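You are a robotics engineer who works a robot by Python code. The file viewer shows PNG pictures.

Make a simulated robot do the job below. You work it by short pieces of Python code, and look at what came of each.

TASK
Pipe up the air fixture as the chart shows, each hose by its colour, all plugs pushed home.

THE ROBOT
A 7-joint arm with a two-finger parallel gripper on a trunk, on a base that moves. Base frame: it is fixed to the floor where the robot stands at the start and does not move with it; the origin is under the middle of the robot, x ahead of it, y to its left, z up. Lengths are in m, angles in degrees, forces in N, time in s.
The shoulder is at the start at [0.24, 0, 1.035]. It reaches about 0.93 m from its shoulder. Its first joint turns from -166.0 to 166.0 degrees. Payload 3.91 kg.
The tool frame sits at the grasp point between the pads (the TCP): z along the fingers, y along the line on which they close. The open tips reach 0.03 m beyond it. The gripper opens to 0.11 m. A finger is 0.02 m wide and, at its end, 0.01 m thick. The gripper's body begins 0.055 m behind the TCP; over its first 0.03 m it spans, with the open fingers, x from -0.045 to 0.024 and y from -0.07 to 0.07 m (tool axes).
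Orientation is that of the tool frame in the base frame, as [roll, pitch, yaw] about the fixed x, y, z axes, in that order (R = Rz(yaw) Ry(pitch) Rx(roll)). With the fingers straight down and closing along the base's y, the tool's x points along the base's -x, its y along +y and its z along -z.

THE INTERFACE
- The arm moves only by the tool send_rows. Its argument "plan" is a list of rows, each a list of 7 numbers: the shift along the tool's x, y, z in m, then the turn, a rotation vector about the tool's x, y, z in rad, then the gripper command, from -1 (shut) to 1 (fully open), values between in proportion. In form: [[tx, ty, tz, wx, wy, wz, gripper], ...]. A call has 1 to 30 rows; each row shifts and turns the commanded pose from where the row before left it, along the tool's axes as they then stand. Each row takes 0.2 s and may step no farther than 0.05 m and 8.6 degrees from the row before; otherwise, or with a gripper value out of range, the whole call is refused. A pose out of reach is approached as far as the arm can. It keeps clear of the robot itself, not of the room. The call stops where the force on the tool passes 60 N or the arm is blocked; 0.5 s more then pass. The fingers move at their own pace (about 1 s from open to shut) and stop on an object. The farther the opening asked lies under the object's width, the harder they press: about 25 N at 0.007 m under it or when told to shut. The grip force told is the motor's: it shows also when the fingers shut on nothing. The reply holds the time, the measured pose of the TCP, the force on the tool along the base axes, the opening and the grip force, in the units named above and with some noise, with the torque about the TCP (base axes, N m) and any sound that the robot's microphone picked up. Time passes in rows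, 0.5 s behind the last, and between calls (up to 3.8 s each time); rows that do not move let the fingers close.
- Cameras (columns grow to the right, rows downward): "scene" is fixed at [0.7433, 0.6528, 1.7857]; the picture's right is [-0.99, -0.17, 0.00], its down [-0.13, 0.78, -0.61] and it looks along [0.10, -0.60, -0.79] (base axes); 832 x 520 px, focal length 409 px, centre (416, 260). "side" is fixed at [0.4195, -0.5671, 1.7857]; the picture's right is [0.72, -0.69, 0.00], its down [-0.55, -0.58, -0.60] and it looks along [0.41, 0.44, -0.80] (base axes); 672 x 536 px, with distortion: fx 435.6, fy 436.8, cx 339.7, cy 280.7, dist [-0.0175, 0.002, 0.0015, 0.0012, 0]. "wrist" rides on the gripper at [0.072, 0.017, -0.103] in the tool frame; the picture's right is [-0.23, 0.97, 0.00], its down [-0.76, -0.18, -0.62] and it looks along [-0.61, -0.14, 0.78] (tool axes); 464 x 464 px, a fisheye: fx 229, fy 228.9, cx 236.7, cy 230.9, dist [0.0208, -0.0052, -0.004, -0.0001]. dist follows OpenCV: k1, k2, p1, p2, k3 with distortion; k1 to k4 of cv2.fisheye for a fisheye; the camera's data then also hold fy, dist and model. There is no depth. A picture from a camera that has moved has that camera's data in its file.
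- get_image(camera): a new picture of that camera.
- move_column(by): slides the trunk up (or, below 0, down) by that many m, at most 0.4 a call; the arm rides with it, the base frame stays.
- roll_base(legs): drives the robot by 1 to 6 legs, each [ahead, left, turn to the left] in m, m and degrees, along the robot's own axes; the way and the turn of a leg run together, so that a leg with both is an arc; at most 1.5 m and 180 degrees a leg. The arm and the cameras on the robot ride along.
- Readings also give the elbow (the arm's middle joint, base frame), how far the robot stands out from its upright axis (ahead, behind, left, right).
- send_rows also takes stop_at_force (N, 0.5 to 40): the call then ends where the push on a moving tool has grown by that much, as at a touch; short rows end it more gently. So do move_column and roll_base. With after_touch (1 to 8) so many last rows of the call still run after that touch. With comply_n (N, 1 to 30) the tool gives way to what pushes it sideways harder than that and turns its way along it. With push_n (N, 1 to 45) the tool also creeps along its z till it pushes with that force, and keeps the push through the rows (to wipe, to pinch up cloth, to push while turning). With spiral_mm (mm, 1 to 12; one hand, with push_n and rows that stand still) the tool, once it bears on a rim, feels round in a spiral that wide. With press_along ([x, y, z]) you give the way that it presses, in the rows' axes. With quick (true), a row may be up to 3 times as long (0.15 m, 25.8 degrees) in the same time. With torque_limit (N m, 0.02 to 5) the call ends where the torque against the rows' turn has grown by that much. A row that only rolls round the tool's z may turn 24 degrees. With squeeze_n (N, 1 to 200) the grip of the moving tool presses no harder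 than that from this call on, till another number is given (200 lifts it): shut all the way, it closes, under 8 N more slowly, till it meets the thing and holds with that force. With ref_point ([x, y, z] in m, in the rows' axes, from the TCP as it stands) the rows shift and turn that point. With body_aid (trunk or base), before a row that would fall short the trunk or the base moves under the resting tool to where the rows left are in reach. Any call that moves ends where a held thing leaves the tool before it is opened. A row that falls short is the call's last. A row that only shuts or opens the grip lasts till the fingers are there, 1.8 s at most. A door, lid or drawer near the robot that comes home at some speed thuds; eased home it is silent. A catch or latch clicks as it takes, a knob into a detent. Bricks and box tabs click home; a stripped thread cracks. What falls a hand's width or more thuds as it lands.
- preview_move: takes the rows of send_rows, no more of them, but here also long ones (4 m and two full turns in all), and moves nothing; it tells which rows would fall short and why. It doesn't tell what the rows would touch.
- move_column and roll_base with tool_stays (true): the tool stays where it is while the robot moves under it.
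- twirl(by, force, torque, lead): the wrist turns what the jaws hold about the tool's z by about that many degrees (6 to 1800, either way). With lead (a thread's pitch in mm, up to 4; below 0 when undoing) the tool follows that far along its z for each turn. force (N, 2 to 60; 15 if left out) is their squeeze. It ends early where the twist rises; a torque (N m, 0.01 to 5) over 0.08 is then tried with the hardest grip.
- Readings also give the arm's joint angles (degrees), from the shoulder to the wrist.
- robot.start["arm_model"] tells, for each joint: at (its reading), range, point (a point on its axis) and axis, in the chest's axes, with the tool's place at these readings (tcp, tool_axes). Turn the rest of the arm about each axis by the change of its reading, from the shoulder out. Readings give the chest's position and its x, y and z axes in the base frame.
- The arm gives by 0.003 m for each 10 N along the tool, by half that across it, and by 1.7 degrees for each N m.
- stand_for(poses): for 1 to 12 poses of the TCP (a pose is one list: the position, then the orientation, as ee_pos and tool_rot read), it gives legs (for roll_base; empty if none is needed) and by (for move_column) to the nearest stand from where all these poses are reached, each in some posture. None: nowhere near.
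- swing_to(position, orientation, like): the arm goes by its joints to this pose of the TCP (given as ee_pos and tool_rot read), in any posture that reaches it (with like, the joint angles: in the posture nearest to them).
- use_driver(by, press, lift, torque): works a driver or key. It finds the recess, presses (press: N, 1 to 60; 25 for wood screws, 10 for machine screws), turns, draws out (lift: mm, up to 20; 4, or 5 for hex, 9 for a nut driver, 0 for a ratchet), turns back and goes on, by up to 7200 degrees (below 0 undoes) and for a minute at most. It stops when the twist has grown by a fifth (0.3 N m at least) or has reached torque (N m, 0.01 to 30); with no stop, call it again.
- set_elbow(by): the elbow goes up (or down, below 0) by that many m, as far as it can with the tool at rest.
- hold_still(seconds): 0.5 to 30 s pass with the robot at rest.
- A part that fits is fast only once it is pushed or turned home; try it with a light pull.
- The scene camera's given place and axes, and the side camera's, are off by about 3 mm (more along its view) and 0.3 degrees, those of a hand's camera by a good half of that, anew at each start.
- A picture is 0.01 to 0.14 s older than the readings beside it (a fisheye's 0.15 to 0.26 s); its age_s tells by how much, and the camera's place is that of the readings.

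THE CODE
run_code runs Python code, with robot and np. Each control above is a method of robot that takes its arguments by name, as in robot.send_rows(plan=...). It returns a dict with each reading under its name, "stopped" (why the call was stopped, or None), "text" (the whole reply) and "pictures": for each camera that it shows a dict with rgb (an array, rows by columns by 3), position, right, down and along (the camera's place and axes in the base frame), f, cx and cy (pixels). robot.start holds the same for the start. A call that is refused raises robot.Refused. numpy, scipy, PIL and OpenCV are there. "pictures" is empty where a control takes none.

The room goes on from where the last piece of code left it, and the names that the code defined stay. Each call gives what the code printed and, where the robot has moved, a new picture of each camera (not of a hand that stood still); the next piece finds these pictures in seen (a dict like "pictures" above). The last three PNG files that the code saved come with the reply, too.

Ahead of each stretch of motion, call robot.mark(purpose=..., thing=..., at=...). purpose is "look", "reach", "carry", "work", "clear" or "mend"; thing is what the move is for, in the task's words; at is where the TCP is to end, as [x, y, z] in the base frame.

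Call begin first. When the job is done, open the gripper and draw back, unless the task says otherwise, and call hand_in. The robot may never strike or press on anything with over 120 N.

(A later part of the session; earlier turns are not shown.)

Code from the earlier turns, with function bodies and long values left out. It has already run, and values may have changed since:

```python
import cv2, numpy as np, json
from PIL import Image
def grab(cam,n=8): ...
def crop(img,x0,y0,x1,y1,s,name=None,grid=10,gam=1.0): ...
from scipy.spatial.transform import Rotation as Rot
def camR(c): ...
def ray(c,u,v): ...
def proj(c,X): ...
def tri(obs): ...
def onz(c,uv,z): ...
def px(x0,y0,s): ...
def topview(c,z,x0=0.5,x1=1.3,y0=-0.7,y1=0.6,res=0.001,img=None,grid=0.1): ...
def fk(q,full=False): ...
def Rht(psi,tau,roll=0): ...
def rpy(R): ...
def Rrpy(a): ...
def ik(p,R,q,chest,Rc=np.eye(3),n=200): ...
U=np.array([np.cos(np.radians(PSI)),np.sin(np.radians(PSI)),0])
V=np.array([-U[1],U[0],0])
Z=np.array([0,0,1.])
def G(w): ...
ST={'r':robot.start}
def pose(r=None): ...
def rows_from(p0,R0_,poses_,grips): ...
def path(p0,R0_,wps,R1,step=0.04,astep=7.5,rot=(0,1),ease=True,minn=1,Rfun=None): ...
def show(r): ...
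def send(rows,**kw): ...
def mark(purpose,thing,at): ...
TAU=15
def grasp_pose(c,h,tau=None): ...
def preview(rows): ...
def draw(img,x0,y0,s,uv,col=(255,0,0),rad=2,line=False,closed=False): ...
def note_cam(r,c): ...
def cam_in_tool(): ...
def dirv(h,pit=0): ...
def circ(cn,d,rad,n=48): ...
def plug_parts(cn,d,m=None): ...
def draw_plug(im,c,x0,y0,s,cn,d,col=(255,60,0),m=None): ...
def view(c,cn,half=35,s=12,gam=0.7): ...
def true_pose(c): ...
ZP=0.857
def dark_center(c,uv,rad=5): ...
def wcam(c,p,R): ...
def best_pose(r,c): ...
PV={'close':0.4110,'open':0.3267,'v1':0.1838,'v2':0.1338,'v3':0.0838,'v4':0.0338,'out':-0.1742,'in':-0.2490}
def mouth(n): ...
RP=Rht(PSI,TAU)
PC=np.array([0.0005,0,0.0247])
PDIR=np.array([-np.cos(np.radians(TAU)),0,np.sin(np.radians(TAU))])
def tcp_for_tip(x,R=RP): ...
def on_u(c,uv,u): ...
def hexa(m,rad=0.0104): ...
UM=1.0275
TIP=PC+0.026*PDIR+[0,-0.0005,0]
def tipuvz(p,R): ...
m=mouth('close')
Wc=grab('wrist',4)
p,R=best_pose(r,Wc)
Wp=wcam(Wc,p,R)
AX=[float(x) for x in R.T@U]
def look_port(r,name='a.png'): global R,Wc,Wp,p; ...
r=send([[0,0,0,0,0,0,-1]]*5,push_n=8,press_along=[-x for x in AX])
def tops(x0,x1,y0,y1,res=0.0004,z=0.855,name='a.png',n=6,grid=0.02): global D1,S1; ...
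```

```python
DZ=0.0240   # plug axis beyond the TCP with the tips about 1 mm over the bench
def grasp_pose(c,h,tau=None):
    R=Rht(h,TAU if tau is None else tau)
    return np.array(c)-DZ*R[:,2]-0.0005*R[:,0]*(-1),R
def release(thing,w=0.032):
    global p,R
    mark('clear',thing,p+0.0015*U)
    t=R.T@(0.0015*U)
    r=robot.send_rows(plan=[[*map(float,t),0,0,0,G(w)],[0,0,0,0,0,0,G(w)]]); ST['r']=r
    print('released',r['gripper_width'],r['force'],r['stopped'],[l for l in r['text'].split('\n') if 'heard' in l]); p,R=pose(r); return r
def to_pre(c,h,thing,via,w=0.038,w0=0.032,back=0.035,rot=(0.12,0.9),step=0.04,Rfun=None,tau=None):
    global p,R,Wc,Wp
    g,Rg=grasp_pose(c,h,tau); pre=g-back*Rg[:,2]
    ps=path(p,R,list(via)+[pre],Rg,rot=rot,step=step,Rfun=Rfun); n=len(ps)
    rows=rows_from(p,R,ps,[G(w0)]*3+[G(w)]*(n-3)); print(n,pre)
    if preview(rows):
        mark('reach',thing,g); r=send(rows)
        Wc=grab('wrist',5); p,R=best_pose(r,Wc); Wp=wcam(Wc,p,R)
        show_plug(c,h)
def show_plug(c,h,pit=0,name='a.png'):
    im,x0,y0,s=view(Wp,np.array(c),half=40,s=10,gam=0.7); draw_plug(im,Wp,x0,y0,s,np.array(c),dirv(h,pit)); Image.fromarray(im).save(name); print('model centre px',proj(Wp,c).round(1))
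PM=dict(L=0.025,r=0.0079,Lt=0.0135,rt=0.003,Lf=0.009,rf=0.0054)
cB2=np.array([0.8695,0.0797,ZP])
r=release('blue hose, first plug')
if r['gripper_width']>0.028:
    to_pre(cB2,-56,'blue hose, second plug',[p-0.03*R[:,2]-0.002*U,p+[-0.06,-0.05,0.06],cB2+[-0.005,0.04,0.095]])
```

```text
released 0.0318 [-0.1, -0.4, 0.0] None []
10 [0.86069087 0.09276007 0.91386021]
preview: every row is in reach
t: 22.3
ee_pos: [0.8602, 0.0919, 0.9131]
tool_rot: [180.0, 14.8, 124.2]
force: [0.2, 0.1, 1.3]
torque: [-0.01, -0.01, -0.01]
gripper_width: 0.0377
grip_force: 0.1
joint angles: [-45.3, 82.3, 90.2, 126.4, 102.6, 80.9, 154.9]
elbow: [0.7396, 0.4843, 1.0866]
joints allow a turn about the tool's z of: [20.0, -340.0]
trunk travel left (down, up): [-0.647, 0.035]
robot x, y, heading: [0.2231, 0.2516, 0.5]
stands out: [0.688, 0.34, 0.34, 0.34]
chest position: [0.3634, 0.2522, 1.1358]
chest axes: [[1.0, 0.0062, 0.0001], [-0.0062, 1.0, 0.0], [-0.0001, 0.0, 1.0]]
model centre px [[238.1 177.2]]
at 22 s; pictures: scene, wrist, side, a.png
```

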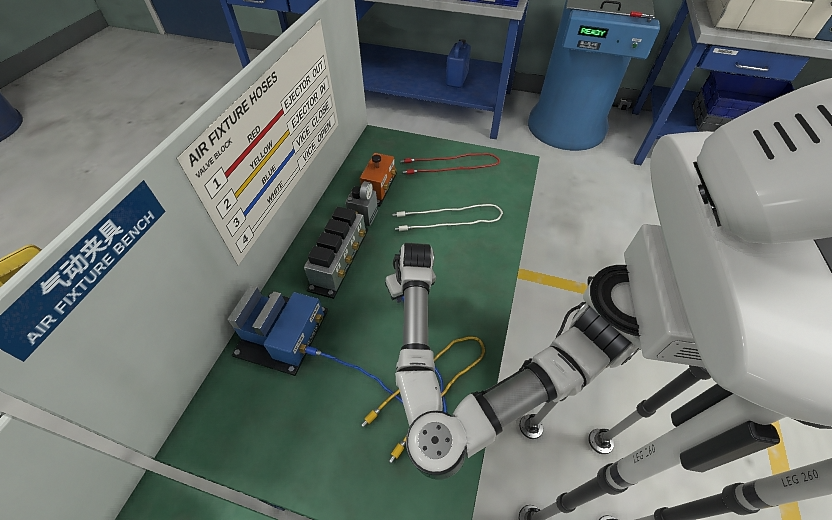

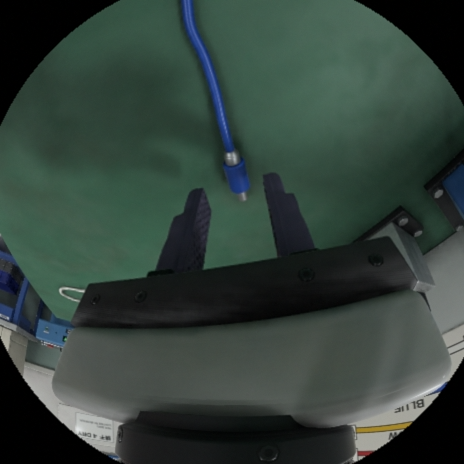

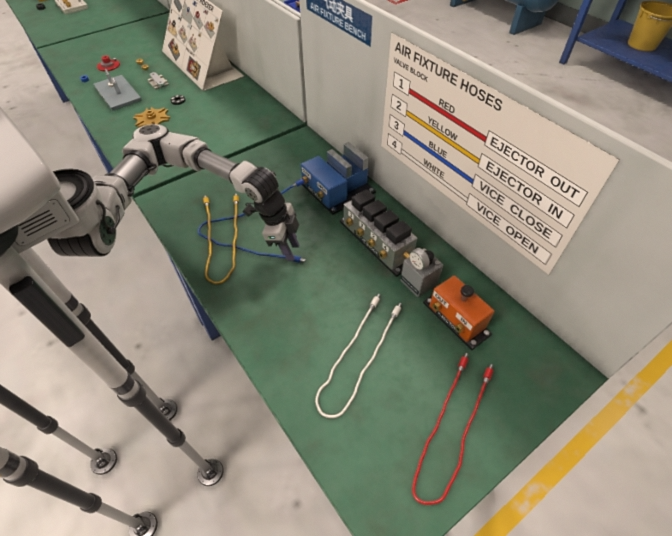

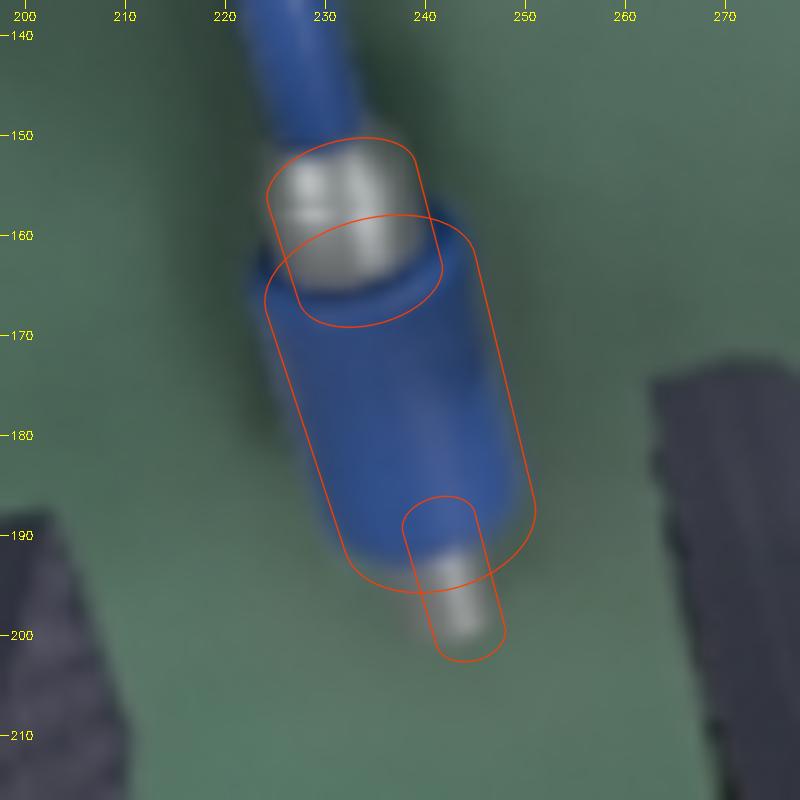

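```python
DZ=0.0253
def grasp_pose(c,h,tau=None):
    R=Rht(h,TAU if tau is None else tau)
    return np.array(c)-DZ*R[:,2],R
def grip(c,h,thing,w=0.032,tau=None):
    global p,R,Wc,Wp,Wgrip,PC,TIP
    g,Rg=grasp_pose(c,h,tau)
    ps=path(p,R,[g],Rg,step=0.013,ease=True); rows=rows_from(p,R,ps,[G(w)]*len(ps))+[[0,0,0,0,0,0,-1]]
    if not preview(rows): return
    mark('reach',thing,g); r=send(rows)
    Wc=grab('wrist',5); p,R=best_pose(r,Wc); Wp=wcam(Wc,p,R); Wgrip=Wp
    cc=R.T@(np.array(c)-p); print('plug in tool, by plan',cc.round(4))
    PC=np.array([cc[0],0,cc[2]]); TIP=PC+0.026*PDIR+[0,-0.0005,0]
    show_plug(p+R@PC,h)
cB2=onz(Wp,(236.5,175.3),ZP); print(cB2)
grip(cB2,-56,'blue hose, second plug')
```

```text
[0.86766083 0.08101958 0.857     ]
preview: every row is in reach
t: 24.3
ee_pos: [0.8659, 0.085, 0.8823]
tool_rot: [179.9, 14.8, 123.7]
force: [0.1, 0.2, 0.3]
torque: [0.05, 0.02, 0.02]
gripper_width: 0.0144
grip_force: 24.8
joint angles: [-44.4, 80.6, 94.1, 124.6, 106.1, 78.4, 155.7]
elbow: [0.7418, 0.4779, 1.0774]
joints allow a turn about the tool's z of: [20.0, -340.0]
trunk travel left (down, up): [-0.647, 0.035]
robot x, y, heading: [0.2231, 0.2516, 0.5]
stands out: [0.693, 0.34, 0.34, 0.34]
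chest position: [0.3635, 0.2522, 1.1358]
chest axes: [[1.0, 0.0061, 0.0], [-0.0061, 1.0, 0.0], [0.0, 0.0, 1.0]]
plug in tool, by plan [ 0.0024 -0.0009  0.0252]
model centre px [[236.  194.1]]
at 24 s; pictures: scene, wrist, side, a.png
```

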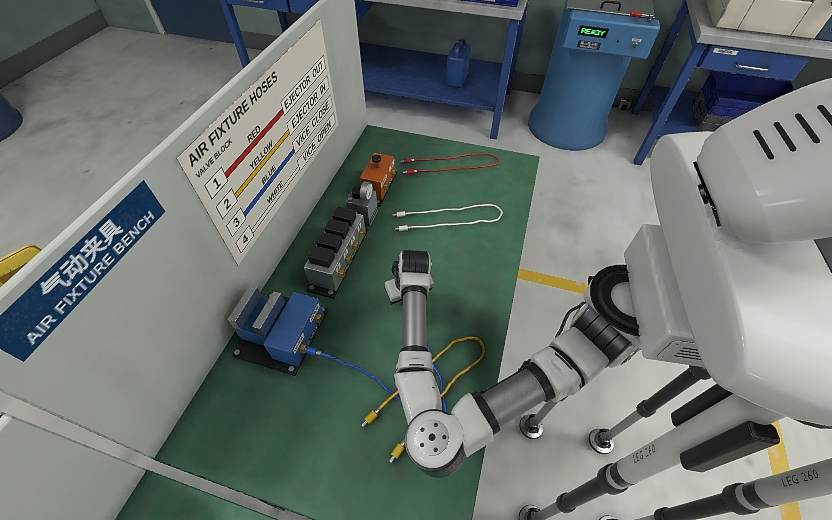

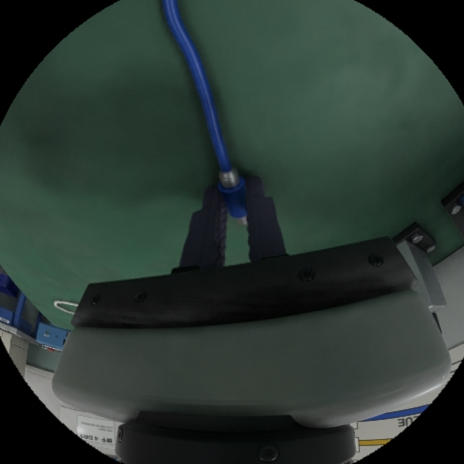

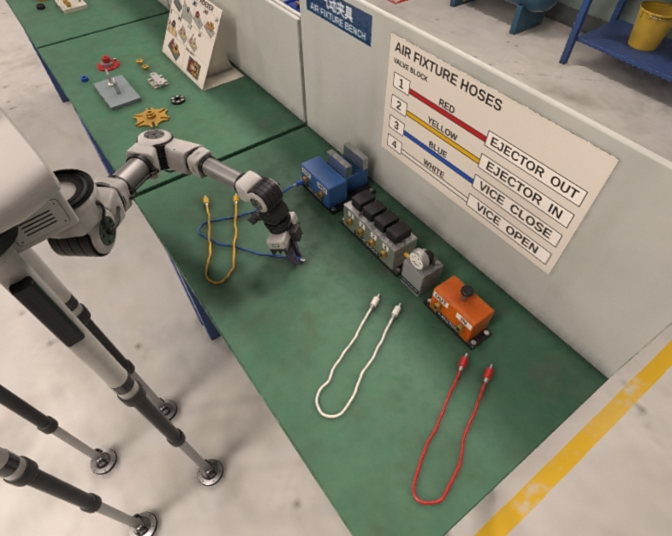

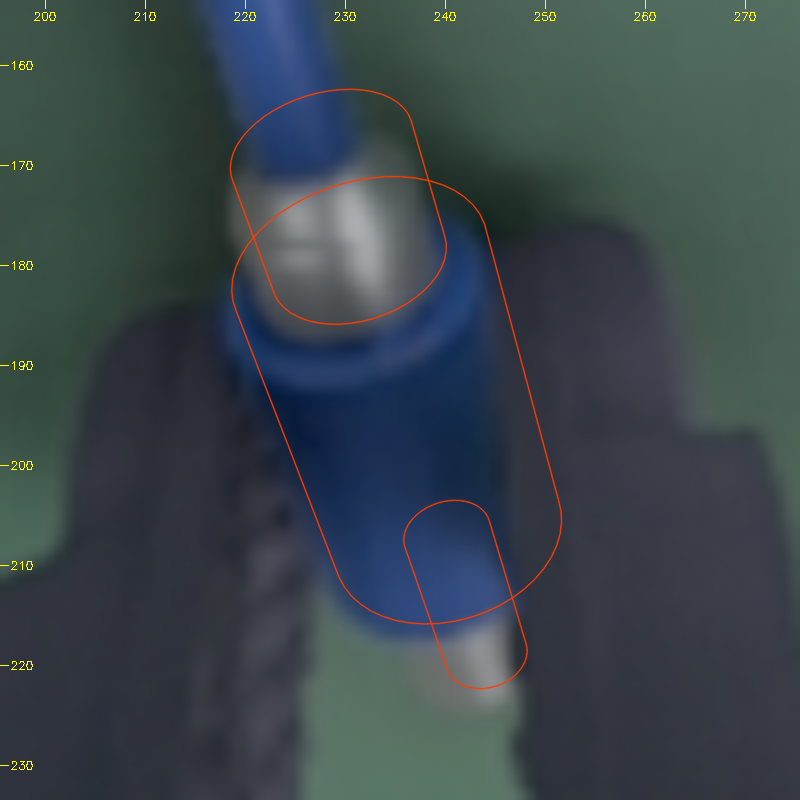

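```python
def fuse(pp,Rp,r,c,k=0.35):
    pm,Rm=best_pose(r,c); 
    if np.linalg.norm(pm-pp)>0.004 or r['stopped']: k=1.0
    print('measured - predicted mm',((pm-pp)*1000).round(1))
    return pp+k*(pm-pp), Rp@Rot.from_rotvec(0.5*Rot.from_matrix(Rp.T@Rm).as_rotvec()).as_matrix()
def set_inhand(px_center,dz):
    """plug centre in the tool frame: seen pixel, on the level plane through (0,0,dz)"""
    global PC,TIP
    c=wcam(Wc,np.zeros(3),np.eye(3)); o,d=ray(c,*px_center); nrm=np.array([np.sin(np.radians(TAU)),0,np.cos(np.radians(TAU))])
    X=o+d*((np.array([0,0,dz])-o)@nrm)/(d@nrm); PC=np.array([X[0],0,X[2]]); TIP=PC+0.026*PDIR+[0,-0.0005,0]; print('PC',X.round(4))
def show_port(n,name='a.png',m=None):
    m=mouth(n) if m is None else m
    im,x0,y0,s=view(Wp,p+R@TIP,half=50,s=9,gam=0.6)
    draw_plug(im,Wp,x0,y0,s,p+R@PC,R@PDIR); draw(im,x0,y0,s,proj(Wp,circ(m,U,0.0035)),(0,255,0),line=True,closed=True); draw(im,x0,y0,s,proj(Wp,hexa(m)),(0,255,255),line=True,closed=True)
    Image.fromarray(im).save(name); print('mouth px',proj(Wp,m).round(1),'tip',tipuvz(p,R))
def carry(n,thing,via,step=0.028,rot=(0.08,0.85),Rfun=None,**kw):
    global p,R,Wc,Wp
    goal=tcp_for_tip(mouth(n)-0.018*U+0.005*V)
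    ps=path(p,R,list(via(goal))+[goal],RP,step=step,astep=6.5,rot=rot,Rfun=Rfun); rows=rows_from(p,R,ps,[-1]*len(ps)); print(len(ps),goal)
    if preview(rows):
        mark('carry',thing,goal); r=send(rows,**kw)
        Wc=grab('wrist',5); p,R=fuse(goal,RP,r,Wc); Wp=wcam(Wc,p,R); show_port(n)
g,Rg=grasp_pose(cB2,-56); p,R=fuse(g,Rg,ST['r'],Wc)
set_inhand((236.2,196.7),0.0254)
carry('v3','blue hose, second plug to valve port 3',lambda g:[p+[0.004,-0.005,0.022],g-0.07*U+0.022*V+0.003*Z,g-0.025*U+0.002*V])
```

```text
measured - predicted mm [ 2.1 -1.5  0.6]
PC [ 0.0005 -0.0003  0.0253]
11 [ 0.98094108 -0.03305221  0.92033452]
preview: every row is in reach
t: 27.0
ee_pos: [0.9815, -0.0321, 0.921]
tool_rot: [-179.8, 15.2, 173.0]
force: [-0.4, -0.1, 0.2]
torque: [0.05, -0.04, 0.0]
gripper_width: 0.0145
grip_force: 25.1
joint angles: [-15.7, 85.1, 87.0, 94.0, 108.8, 88.1, 109.4]
elbow: [0.8174, 0.3188, 1.1035]
joints allow a turn about the tool's z of: [60.0, -300.0]
trunk travel left (down, up): [-0.647, 0.035]
robot x, y, heading: [0.2231, 0.2516, 0.5]
stands out: [0.787, 0.34, 0.34, 0.345]
chest position: [0.3643, 0.2521, 1.1294]
chest axes: [[1.0, 0.0061, 0.0], [-0.0061, 1.0, 0.0001], [0.0, -0.0001, 1.0]]
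measured - predicted mm [0.9 1.1 0.6]
mouth px [[241.5 235.8]] tip [-0.0177  0.0892  0.8961]
at 27 s; pictures: scene, wrist, side, a.png
```

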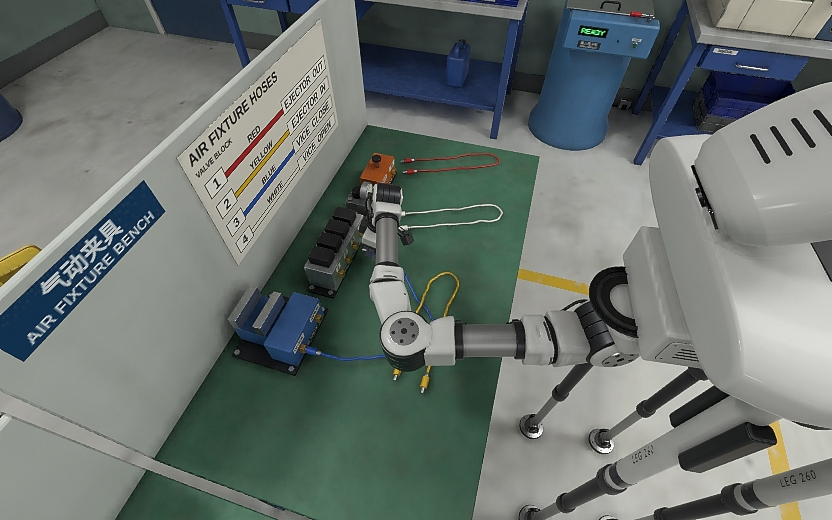

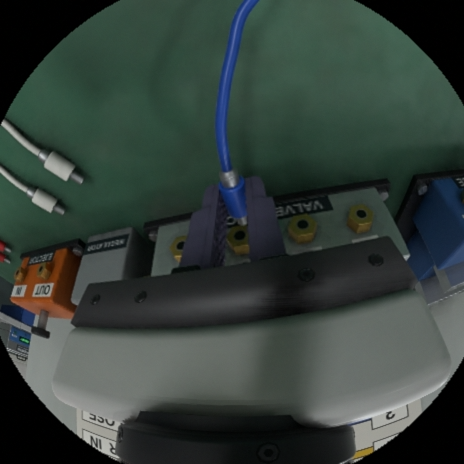

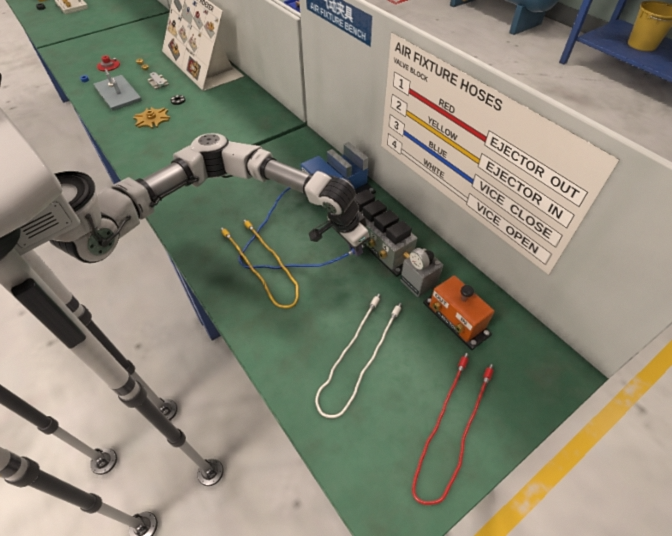

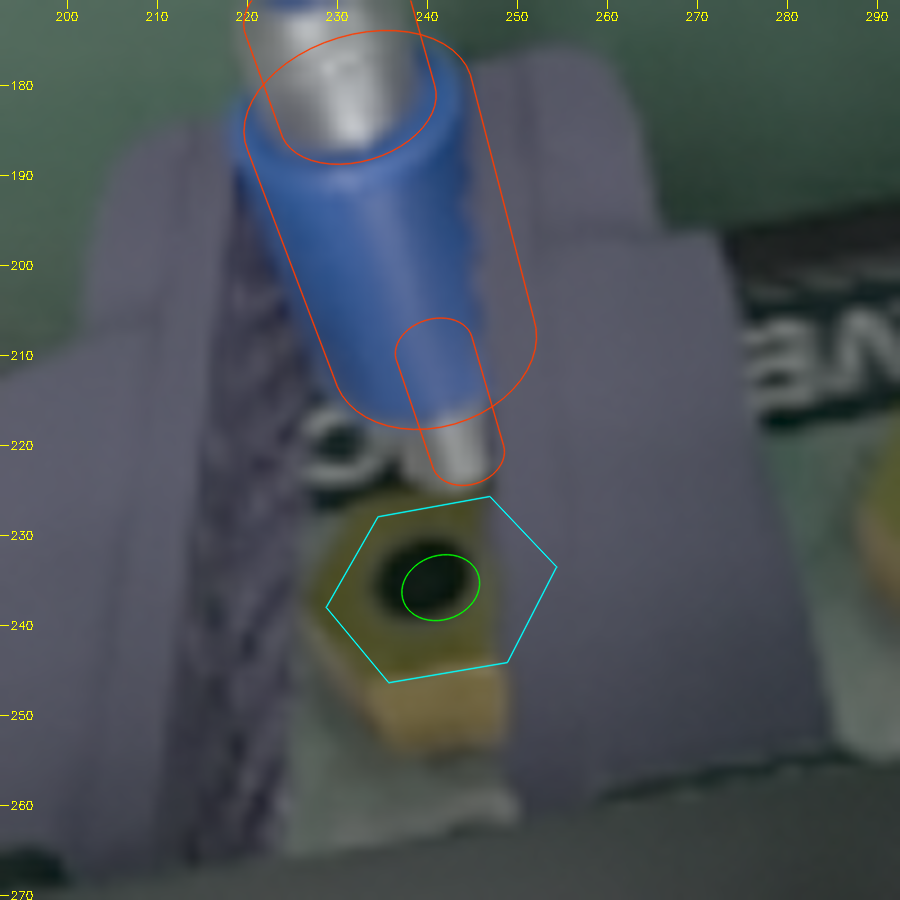

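```python
def heard(r): return [l for l in r['text'].split('\n') if 'heard' in l]
def brief(tag,r):
    global p,R
    ST['r']=r; p,R=pose(r)
    print(tag,'tip',tipuvz(p,R),'F uvz',np.round([np.dot(r['force'],U),np.dot(r['force'],V),r['force'][2]],1),'rot',r['tool_rot'],'w',r['gripper_width'],heard(r),r['stopped'])
def snap_view():
    global Wc,Wp
    Wc=grab('wrist',3); Wp=wcam(Wc,p,R); return crop(Wc['f32'],205,160,275,250,6,None,grid=10,gam=0.6)
def insert(n,hole_px,thing,dz=0.0003,dv=0.0002,push=25):
    global p,R,AX
    m=on_u(Wp,hole_px,UM); print('mouth seen v,z',round(m@V,4),round(m[2],4)); m=m+dz*Z+dv*V
    dv0=(p+R@TIP-m)@V
    tg=[m-0.011*U+0.25*dv0*V,m-0.005*U,m,m+0.005*U,m+0.010*U,m+0.015*U]
    ps=[(tcp_for_tip(x),RP) for x in tg]; rows=rows_from(p,R,ps,[-1]*len(ps))
    mark('work',thing,tcp_for_tip(m+0.013*U))
    r=robot.send_rows(plan=rows,stop_at_force=10); brief('slide',r); ims=[snap_view()]
    if tipuvz(p,R)[0]>0.005:
        AX=[float(x) for x in RP.T@U]
        r=robot.send_rows(plan=[[0,0,0,0,0,0,-1]]*6,push_n=push,press_along=AX); brief('press',r); ims.append(snap_view())
        if heard(r):
            mark('work',thing+': light pull',p)
            r=robot.send_rows(plan=[[0,0,0,0,0,0,-1]]*5,push_n=8,press_along=[-x for x in AX]); brief('pull',r); ims.append(snap_view())
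    Image.fromarray(np.concatenate(ims,1)).save('a.png')
h=dark_center(Wp,(239.8,234.8),6); print(h)
for n in ('v1','v2'):
    X=on_u(Wp,dark_center(Wp,proj(Wp,mouth(n))[0]+[-1.5,-1],6),UM); print(n,round(X@V,4),round(X[2],4))
insert('v3',h,'blue hose, second plug into valve port 3')
```

```text
(np.float64(239.53734628889916), np.float64(234.79697078193868))
v1 0.1837 0.8949
v2 0.133 0.8947
mouth seen v,z 0.0823 0.8945
slide tip [-0.0018  0.0842  0.8941] F uvz [-1.3  0.6  0.6] rot [179.9, 14.8, 172.8] w 0.0144 [] stopped in row 5: the force on the tool changed by as much as was asked; the commanded pose now lies on the row's line, as far along as the tool got
at 29 s; pictures: scene, wrist, side, a.png
```

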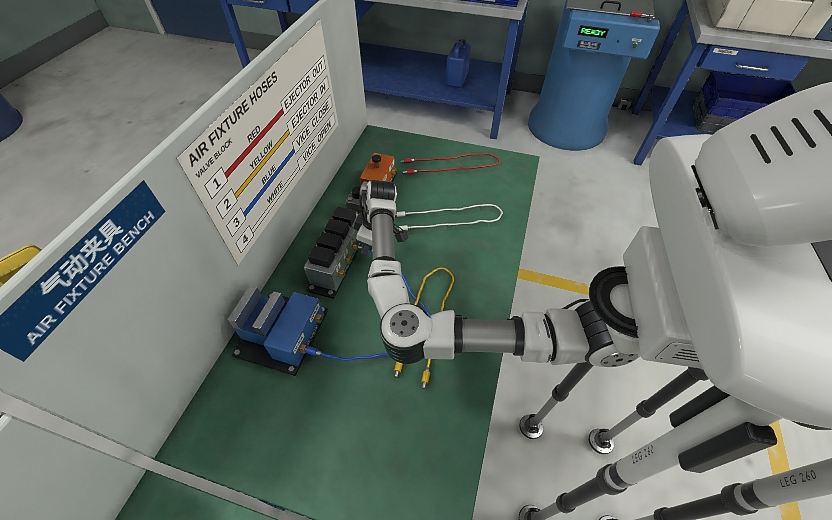

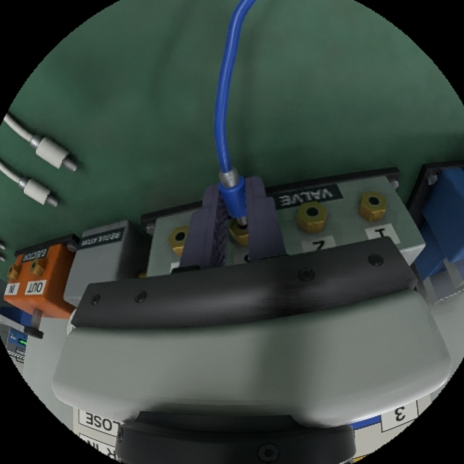

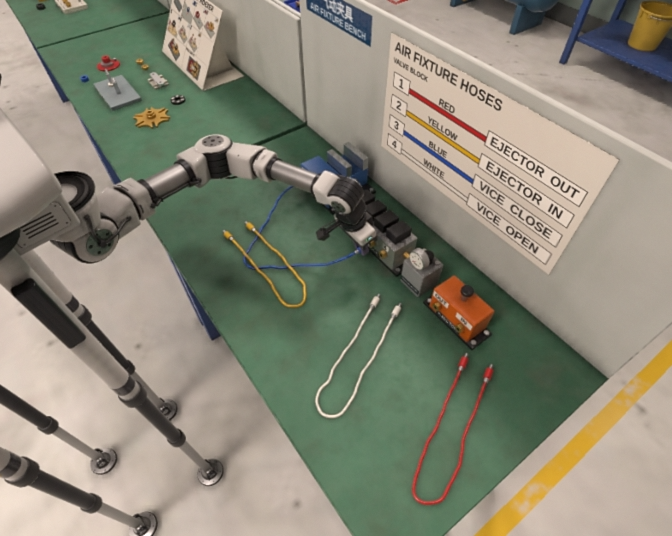

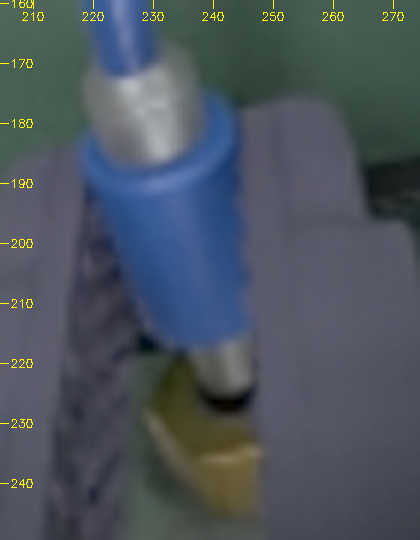

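```python
Wc=grab('wrist',8); Wp=wcam(Wc,p,R)
tip=p+R@TIP
im=crop(Wc['f32'],222,205,262,250,20,None,grid=5,gam=0.55)
mm=tip+0.0021*Z-0.0006*V
draw(im,222,205,20,proj(Wp,circ(tip,U,0.003)),(255,0,0),line=True,closed=True)
draw(im,222,205,20,proj(Wp,circ(mm,U,0.0037)),(0,255,0),line=True,closed=True)
draw(im,222,205,20,proj(Wp,hexa(mm)),(0,255,255),line=True,closed=True)
Image.fromarray(im).save('a.png')
for n in ('v1','v2','v4'):
    uv=dark_center(Wp,proj(Wp,mouth(n))[0]+[-1,0],6); X=on_u(Wp,uv,tip@U); print(n,np.round(uv,1),round((X-tip)@V,4),round((X-tip)[2],4))
```

```text
v1 [373.5 200.5] 0.1 0.0025
v2 [311.9 211.5] 0.0499 0.0025
v4 [179.8 236. ] -0.0503 0.0025
at 29 s; pictures: a.png
```

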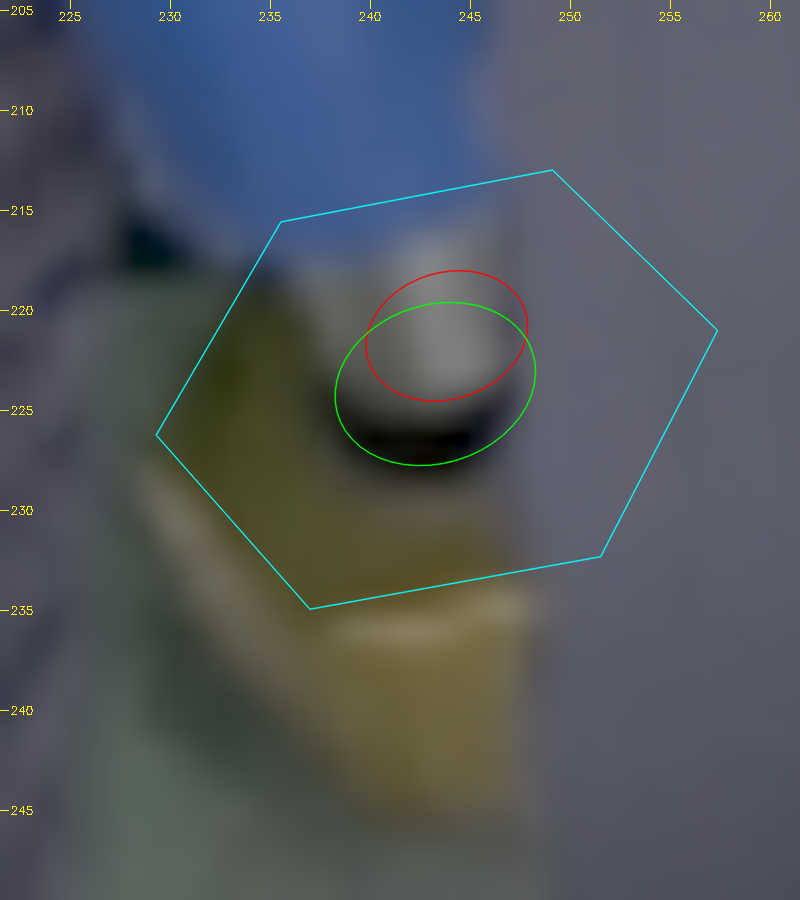

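```python
UM=1.0256; ZPORT=0.8968
def press_and_pull(thing,ims,push=25):
    global AX
    AX=[float(x) for x in RP.T@U]
    r=robot.send_rows(plan=[[0,0,0,0,0,0,-1]]*6,push_n=push,press_along=AX); brief('press',r); ims.append(snap_view())
    if heard(r):
        mark('work',thing+': light pull',p)
        r=robot.send_rows(plan=[[0,0,0,0,0,0,-1]]*5,push_n=8,press_along=[-x for x in AX]); brief('pull',r); ims.append(snap_view())
thing='blue hose, second plug into valve port 3'
d=[-0.0008*U+0.0025*Z-0.0002*V,0*U,0.005*U,0.005*U,0.005*U,0.003*U]
rows=[[*map(float,R.T@x),0,0,0,-1] for x in d]
mark('mend',thing,p+0.0025*Z+0.013*U)
r=robot.send_rows(plan=rows,stop_at_force=10); brief('slide',r); ims=[snap_view()]
if tipuvz(p,R)[0]>0.006:
    mark('work',thing,p+0.003*U); press_and_pull(thing,ims)
Image.fromarray(np.concatenate(ims,1)).save('a.png')
```

```text
slide tip [0.0113 0.0837 0.8965] F uvz [1.9 0.9 0.2] rot [179.9, 14.9, 173.0] w 0.0144 [] stopped in row 6: the force on the tool changed by as much as was asked; the commanded pose now lies on the row's line, as far along as the tool got
press tip [0.0164 0.085  0.8977] F uvz [-23.3   6.1  -1.8] rot [179.6, 13.5, 172.6] w 0.0146 ['heard: snap'] None
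pull tip [0.0128 0.0838 0.8967] F uvz [ 5.8  0.6 -1.7] rot [179.9, 15.3, 173.0] w 0.0145 [] None
at 34 s; pictures: scene, wrist, side, a.png
```

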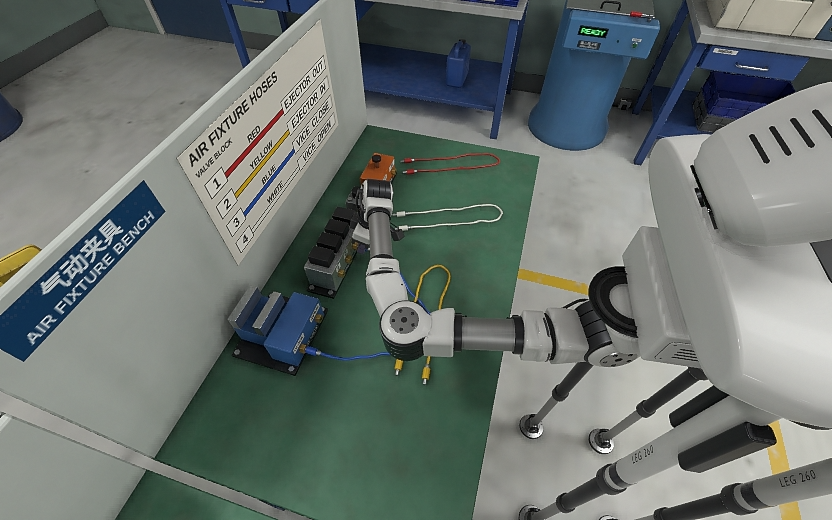

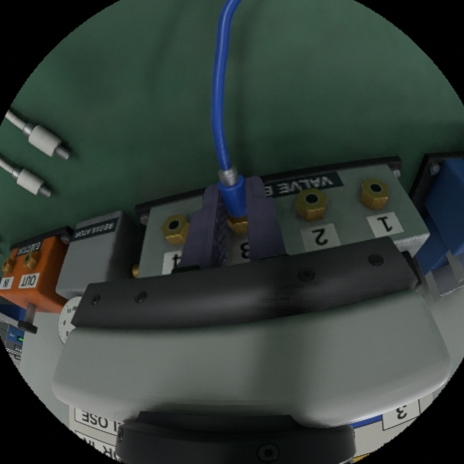

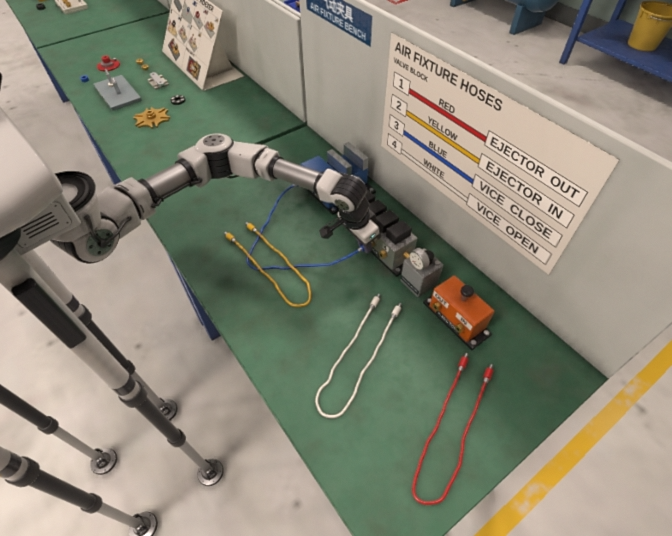

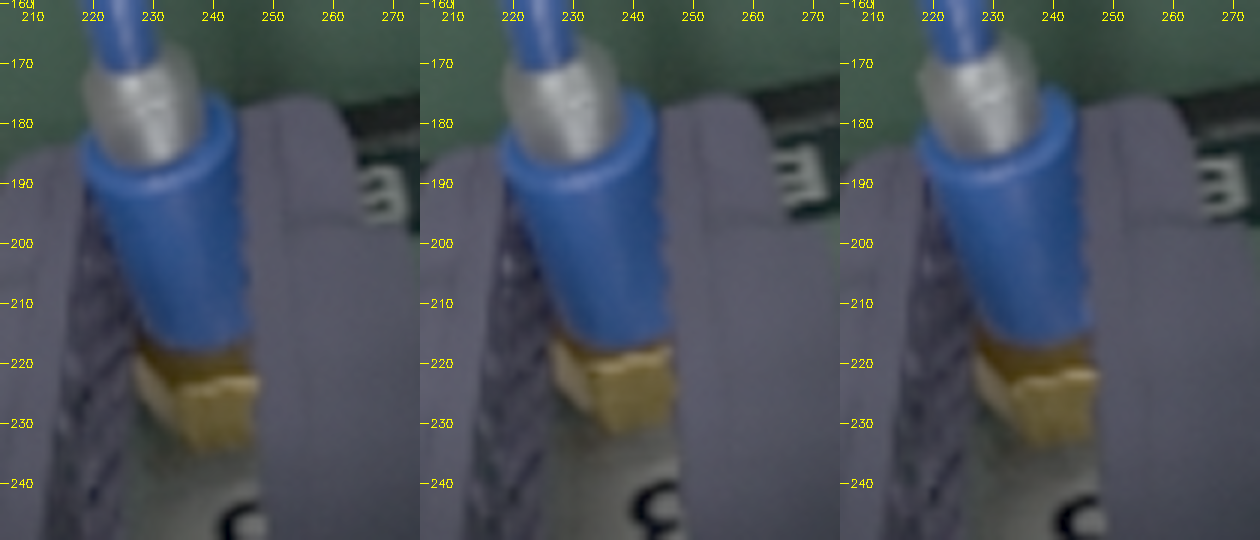

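```python
ims=[snap_view()]
r=release('blue hose, second plug'); brief('open',r)
Wc=grab('wrist',8); p,R=best_pose(r,Wc); Wp=wcam(Wc,p,R); W_v3=Wp
im=crop(Wc['f32'],205,160,275,250,11,None,grid=10,gam=0.6)
m3=mouth('v3'); 
X=[on_u(Wp,dark_center(Wp,proj(Wp,mouth(n))[0],6),UM) for n in ('v2','v4','v1')]; print([(round(x@V,4),round(x[2],4)) for x in X])
m3=(X[0]+X[1])/2
draw(im,205,160,11,proj(Wp,hexa(m3,0.0108)),(0,255,255),line=True,closed=True)
draw_plug(im,Wp,205,160,11,m3-0.0125*U,U)
Image.fromarray(im).save('a.png'); crop(Wc['f32'],205,160,275,250,11,'b.png',grid=10,gam=0.6)
```

```text
released 0.0316 [-0.3, -1.0, 1.0] None []
open tip [0.0118 0.0831 0.8989] F uvz [-0.2 -1.   1. ] rot [-179.9, 14.9, 173.1] w 0.0316 [] None
[(np.float64(0.133), np.float64(0.8962)), (np.float64(0.0314), np.float64(0.8962)), (np.float64(0.1832), np.float64(0.8962))]
at 35 s; pictures: scene, wrist, side, a.png, b.png
```

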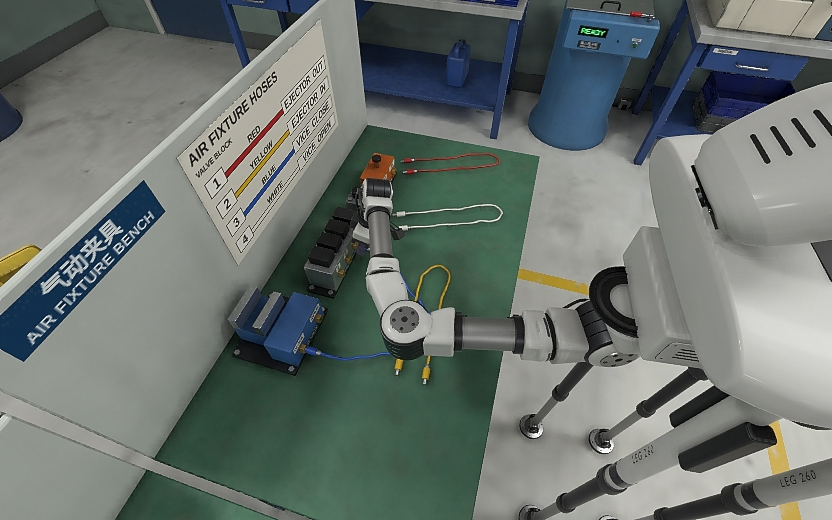

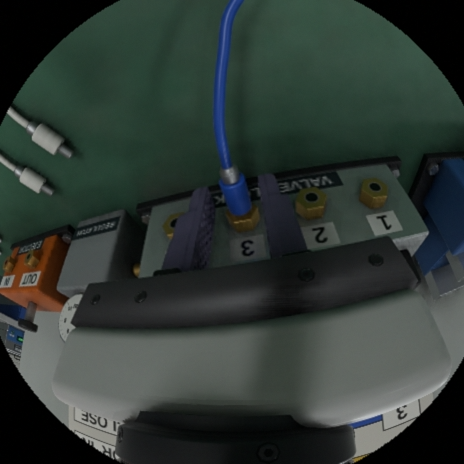

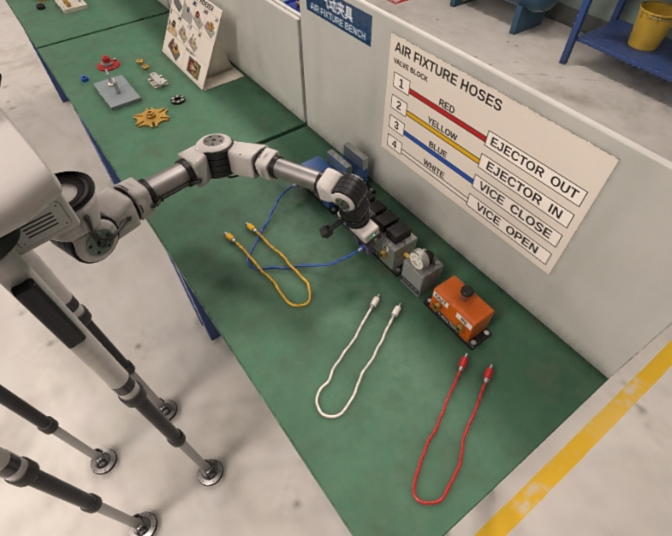

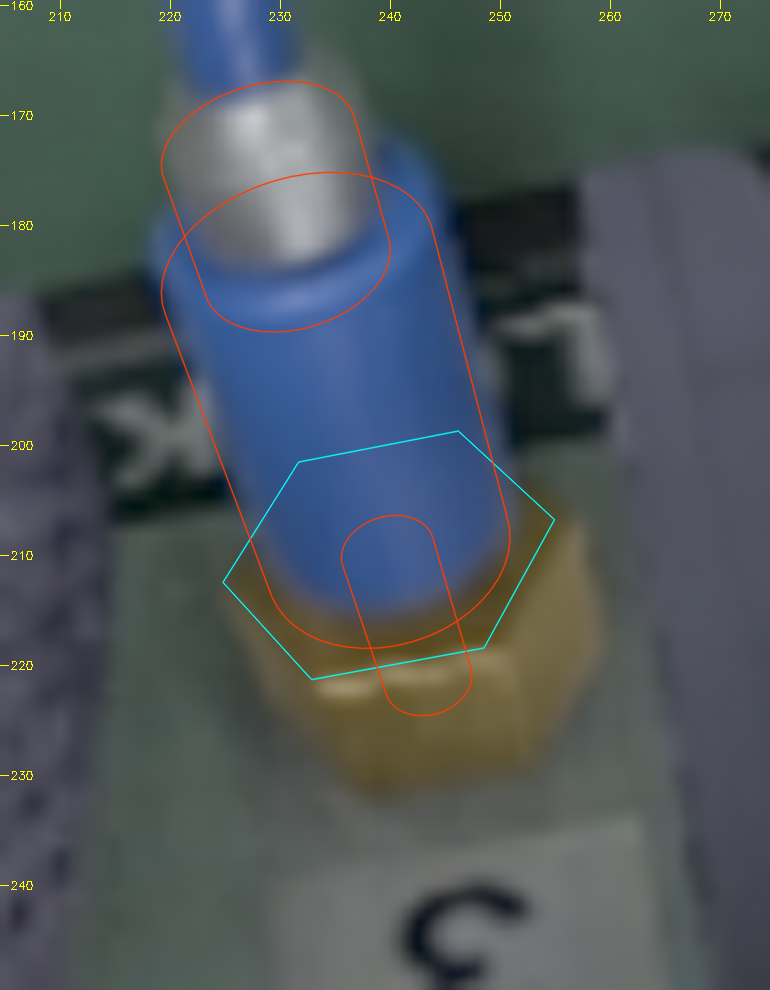

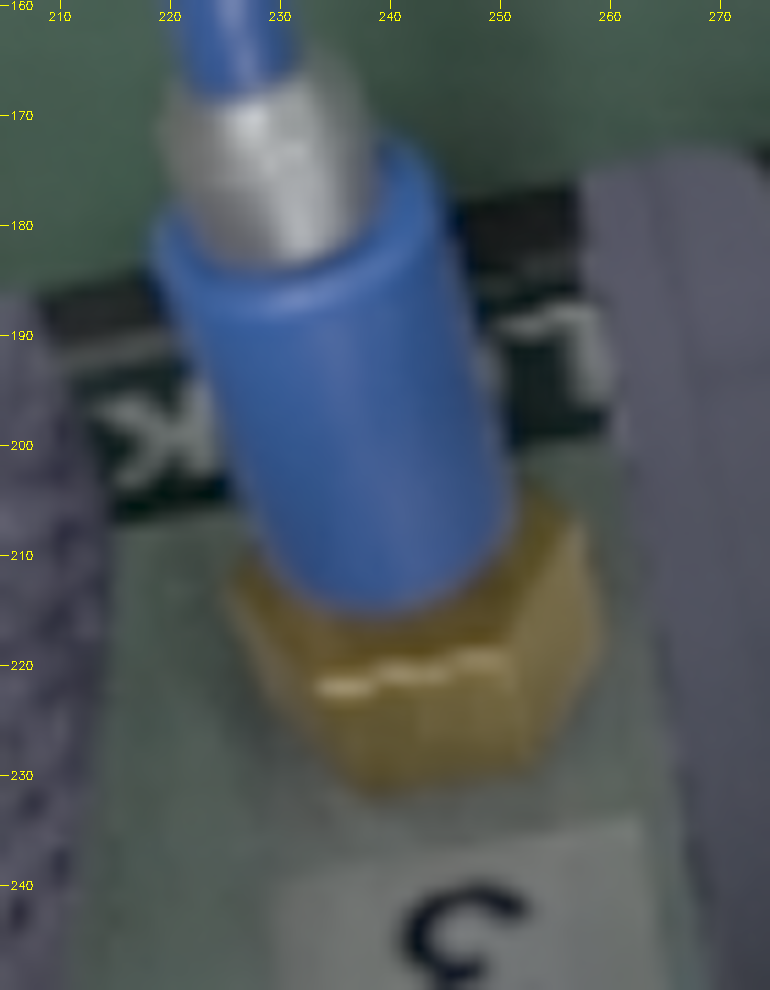

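```python
S1=grab('scene',6); D1=grab('side',6)
Image.fromarray(topview(D1,0.853,0.55,1.15,-0.62,0.45)).save('a.png'); Image.fromarray(topview(S1,0.853,0.55,1.15,-0.62,0.45)).save('b.png')
crop(S1['f32'],290,330,340,370,16,'c.png',gam=0.7)
```

```text
at 35 s; pictures: a.png, b.png, c.png
```

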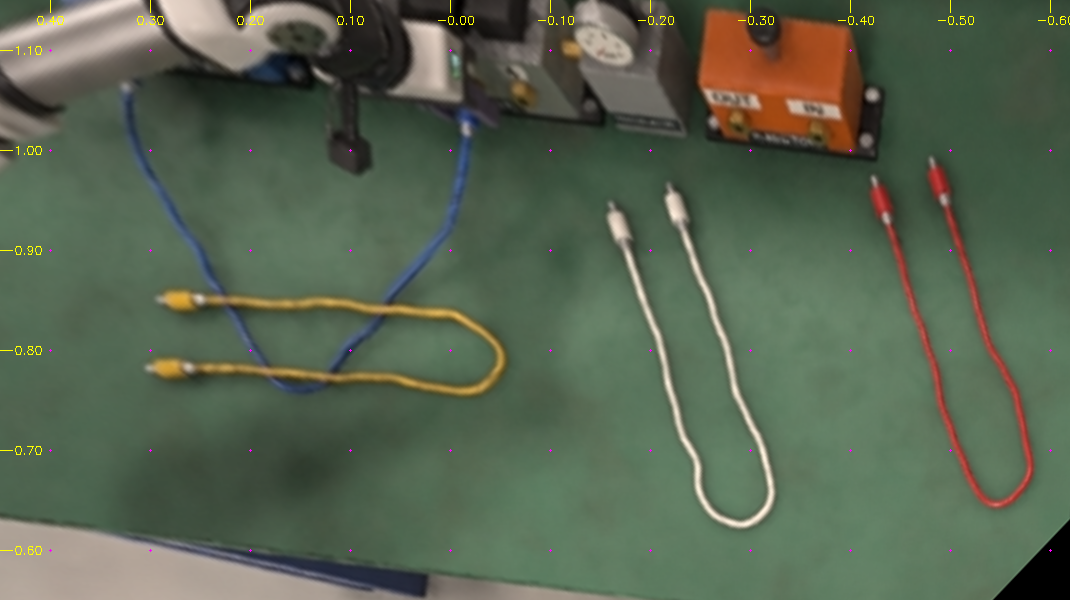

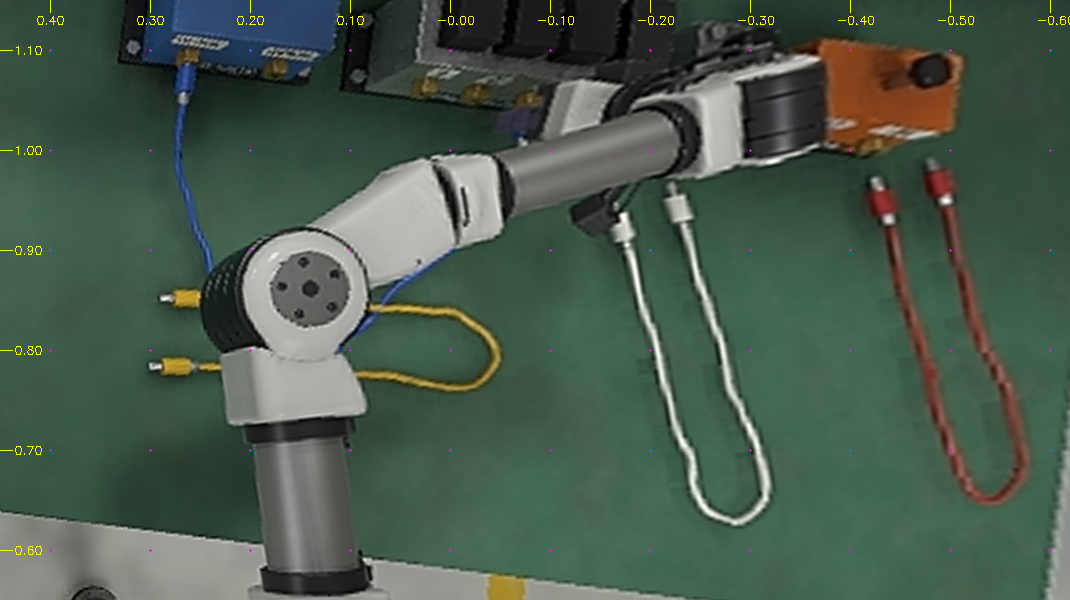

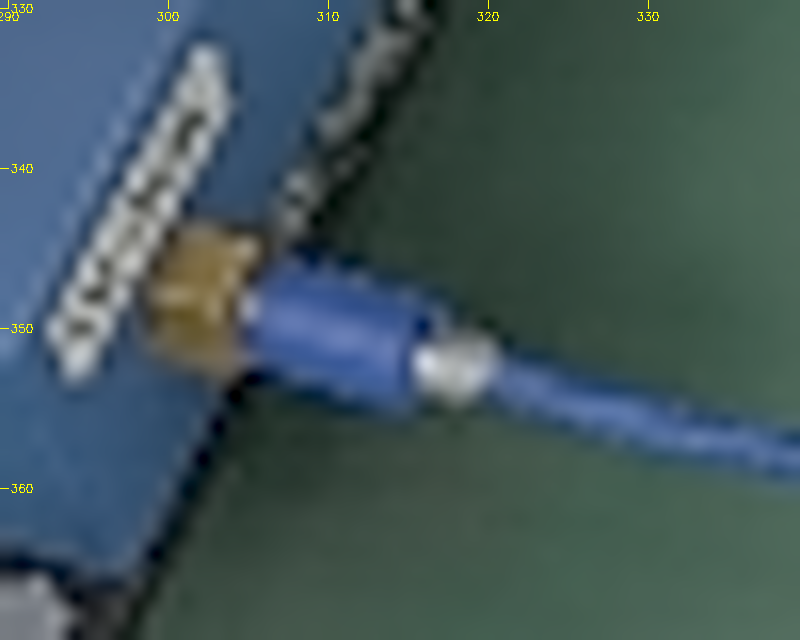

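```python
f=tops(0.74,0.92,0.19,0.33,res=0.0003,name='b.png')
PV.update(v1=0.1836,v2=0.1334,v3=0.0833,v4=0.0330)
cY1=np.array([0.8515,0.2695,ZP])
to_pre(cY1,90,'yellow hose, first plug',[p-0.03*R[:,2]-0.002*U,p+[-0.06,0.06,0.065],cY1+[0.015,-0.055,0.10]],w=0.036)
```

```text
17 [0.8515     0.25389321 0.91524533]
preview: every row is in reach
t: 38.7
ee_pos: [0.8521, 0.254, 0.9135]
tool_rot: [-179.6, 15.0, -90.2]
force: [0.6, 0.9, 0.7]
torque: [-0.02, 0.02, 0.02]
gripper_width: 0.0357
grip_force: 0.1
joint angles: [-54.5, 96.9, 96.1, 125.8, 93.2, 94.9, 19.6]
elbow: [0.6972, 0.5247, 1.1692]
joints allow a turn about the tool's z of: [150.0, -190.0]
trunk travel left (down, up): [-0.645, 0.037]
robot x, y, heading: [0.2231, 0.2516, 0.4]
stands out: [0.684, 0.34, 0.34, 0.34]
chest position: [0.3635, 0.2519, 1.129]
chest axes: [[1.0, 0.0061, 0.0], [-0.0061, 1.0, 0.0001], [0.0, -0.0001, 1.0]]
model centre px [[238.5 175.8]]
at 39 s; pictures: scene, wrist, side, b.png, a.png
```

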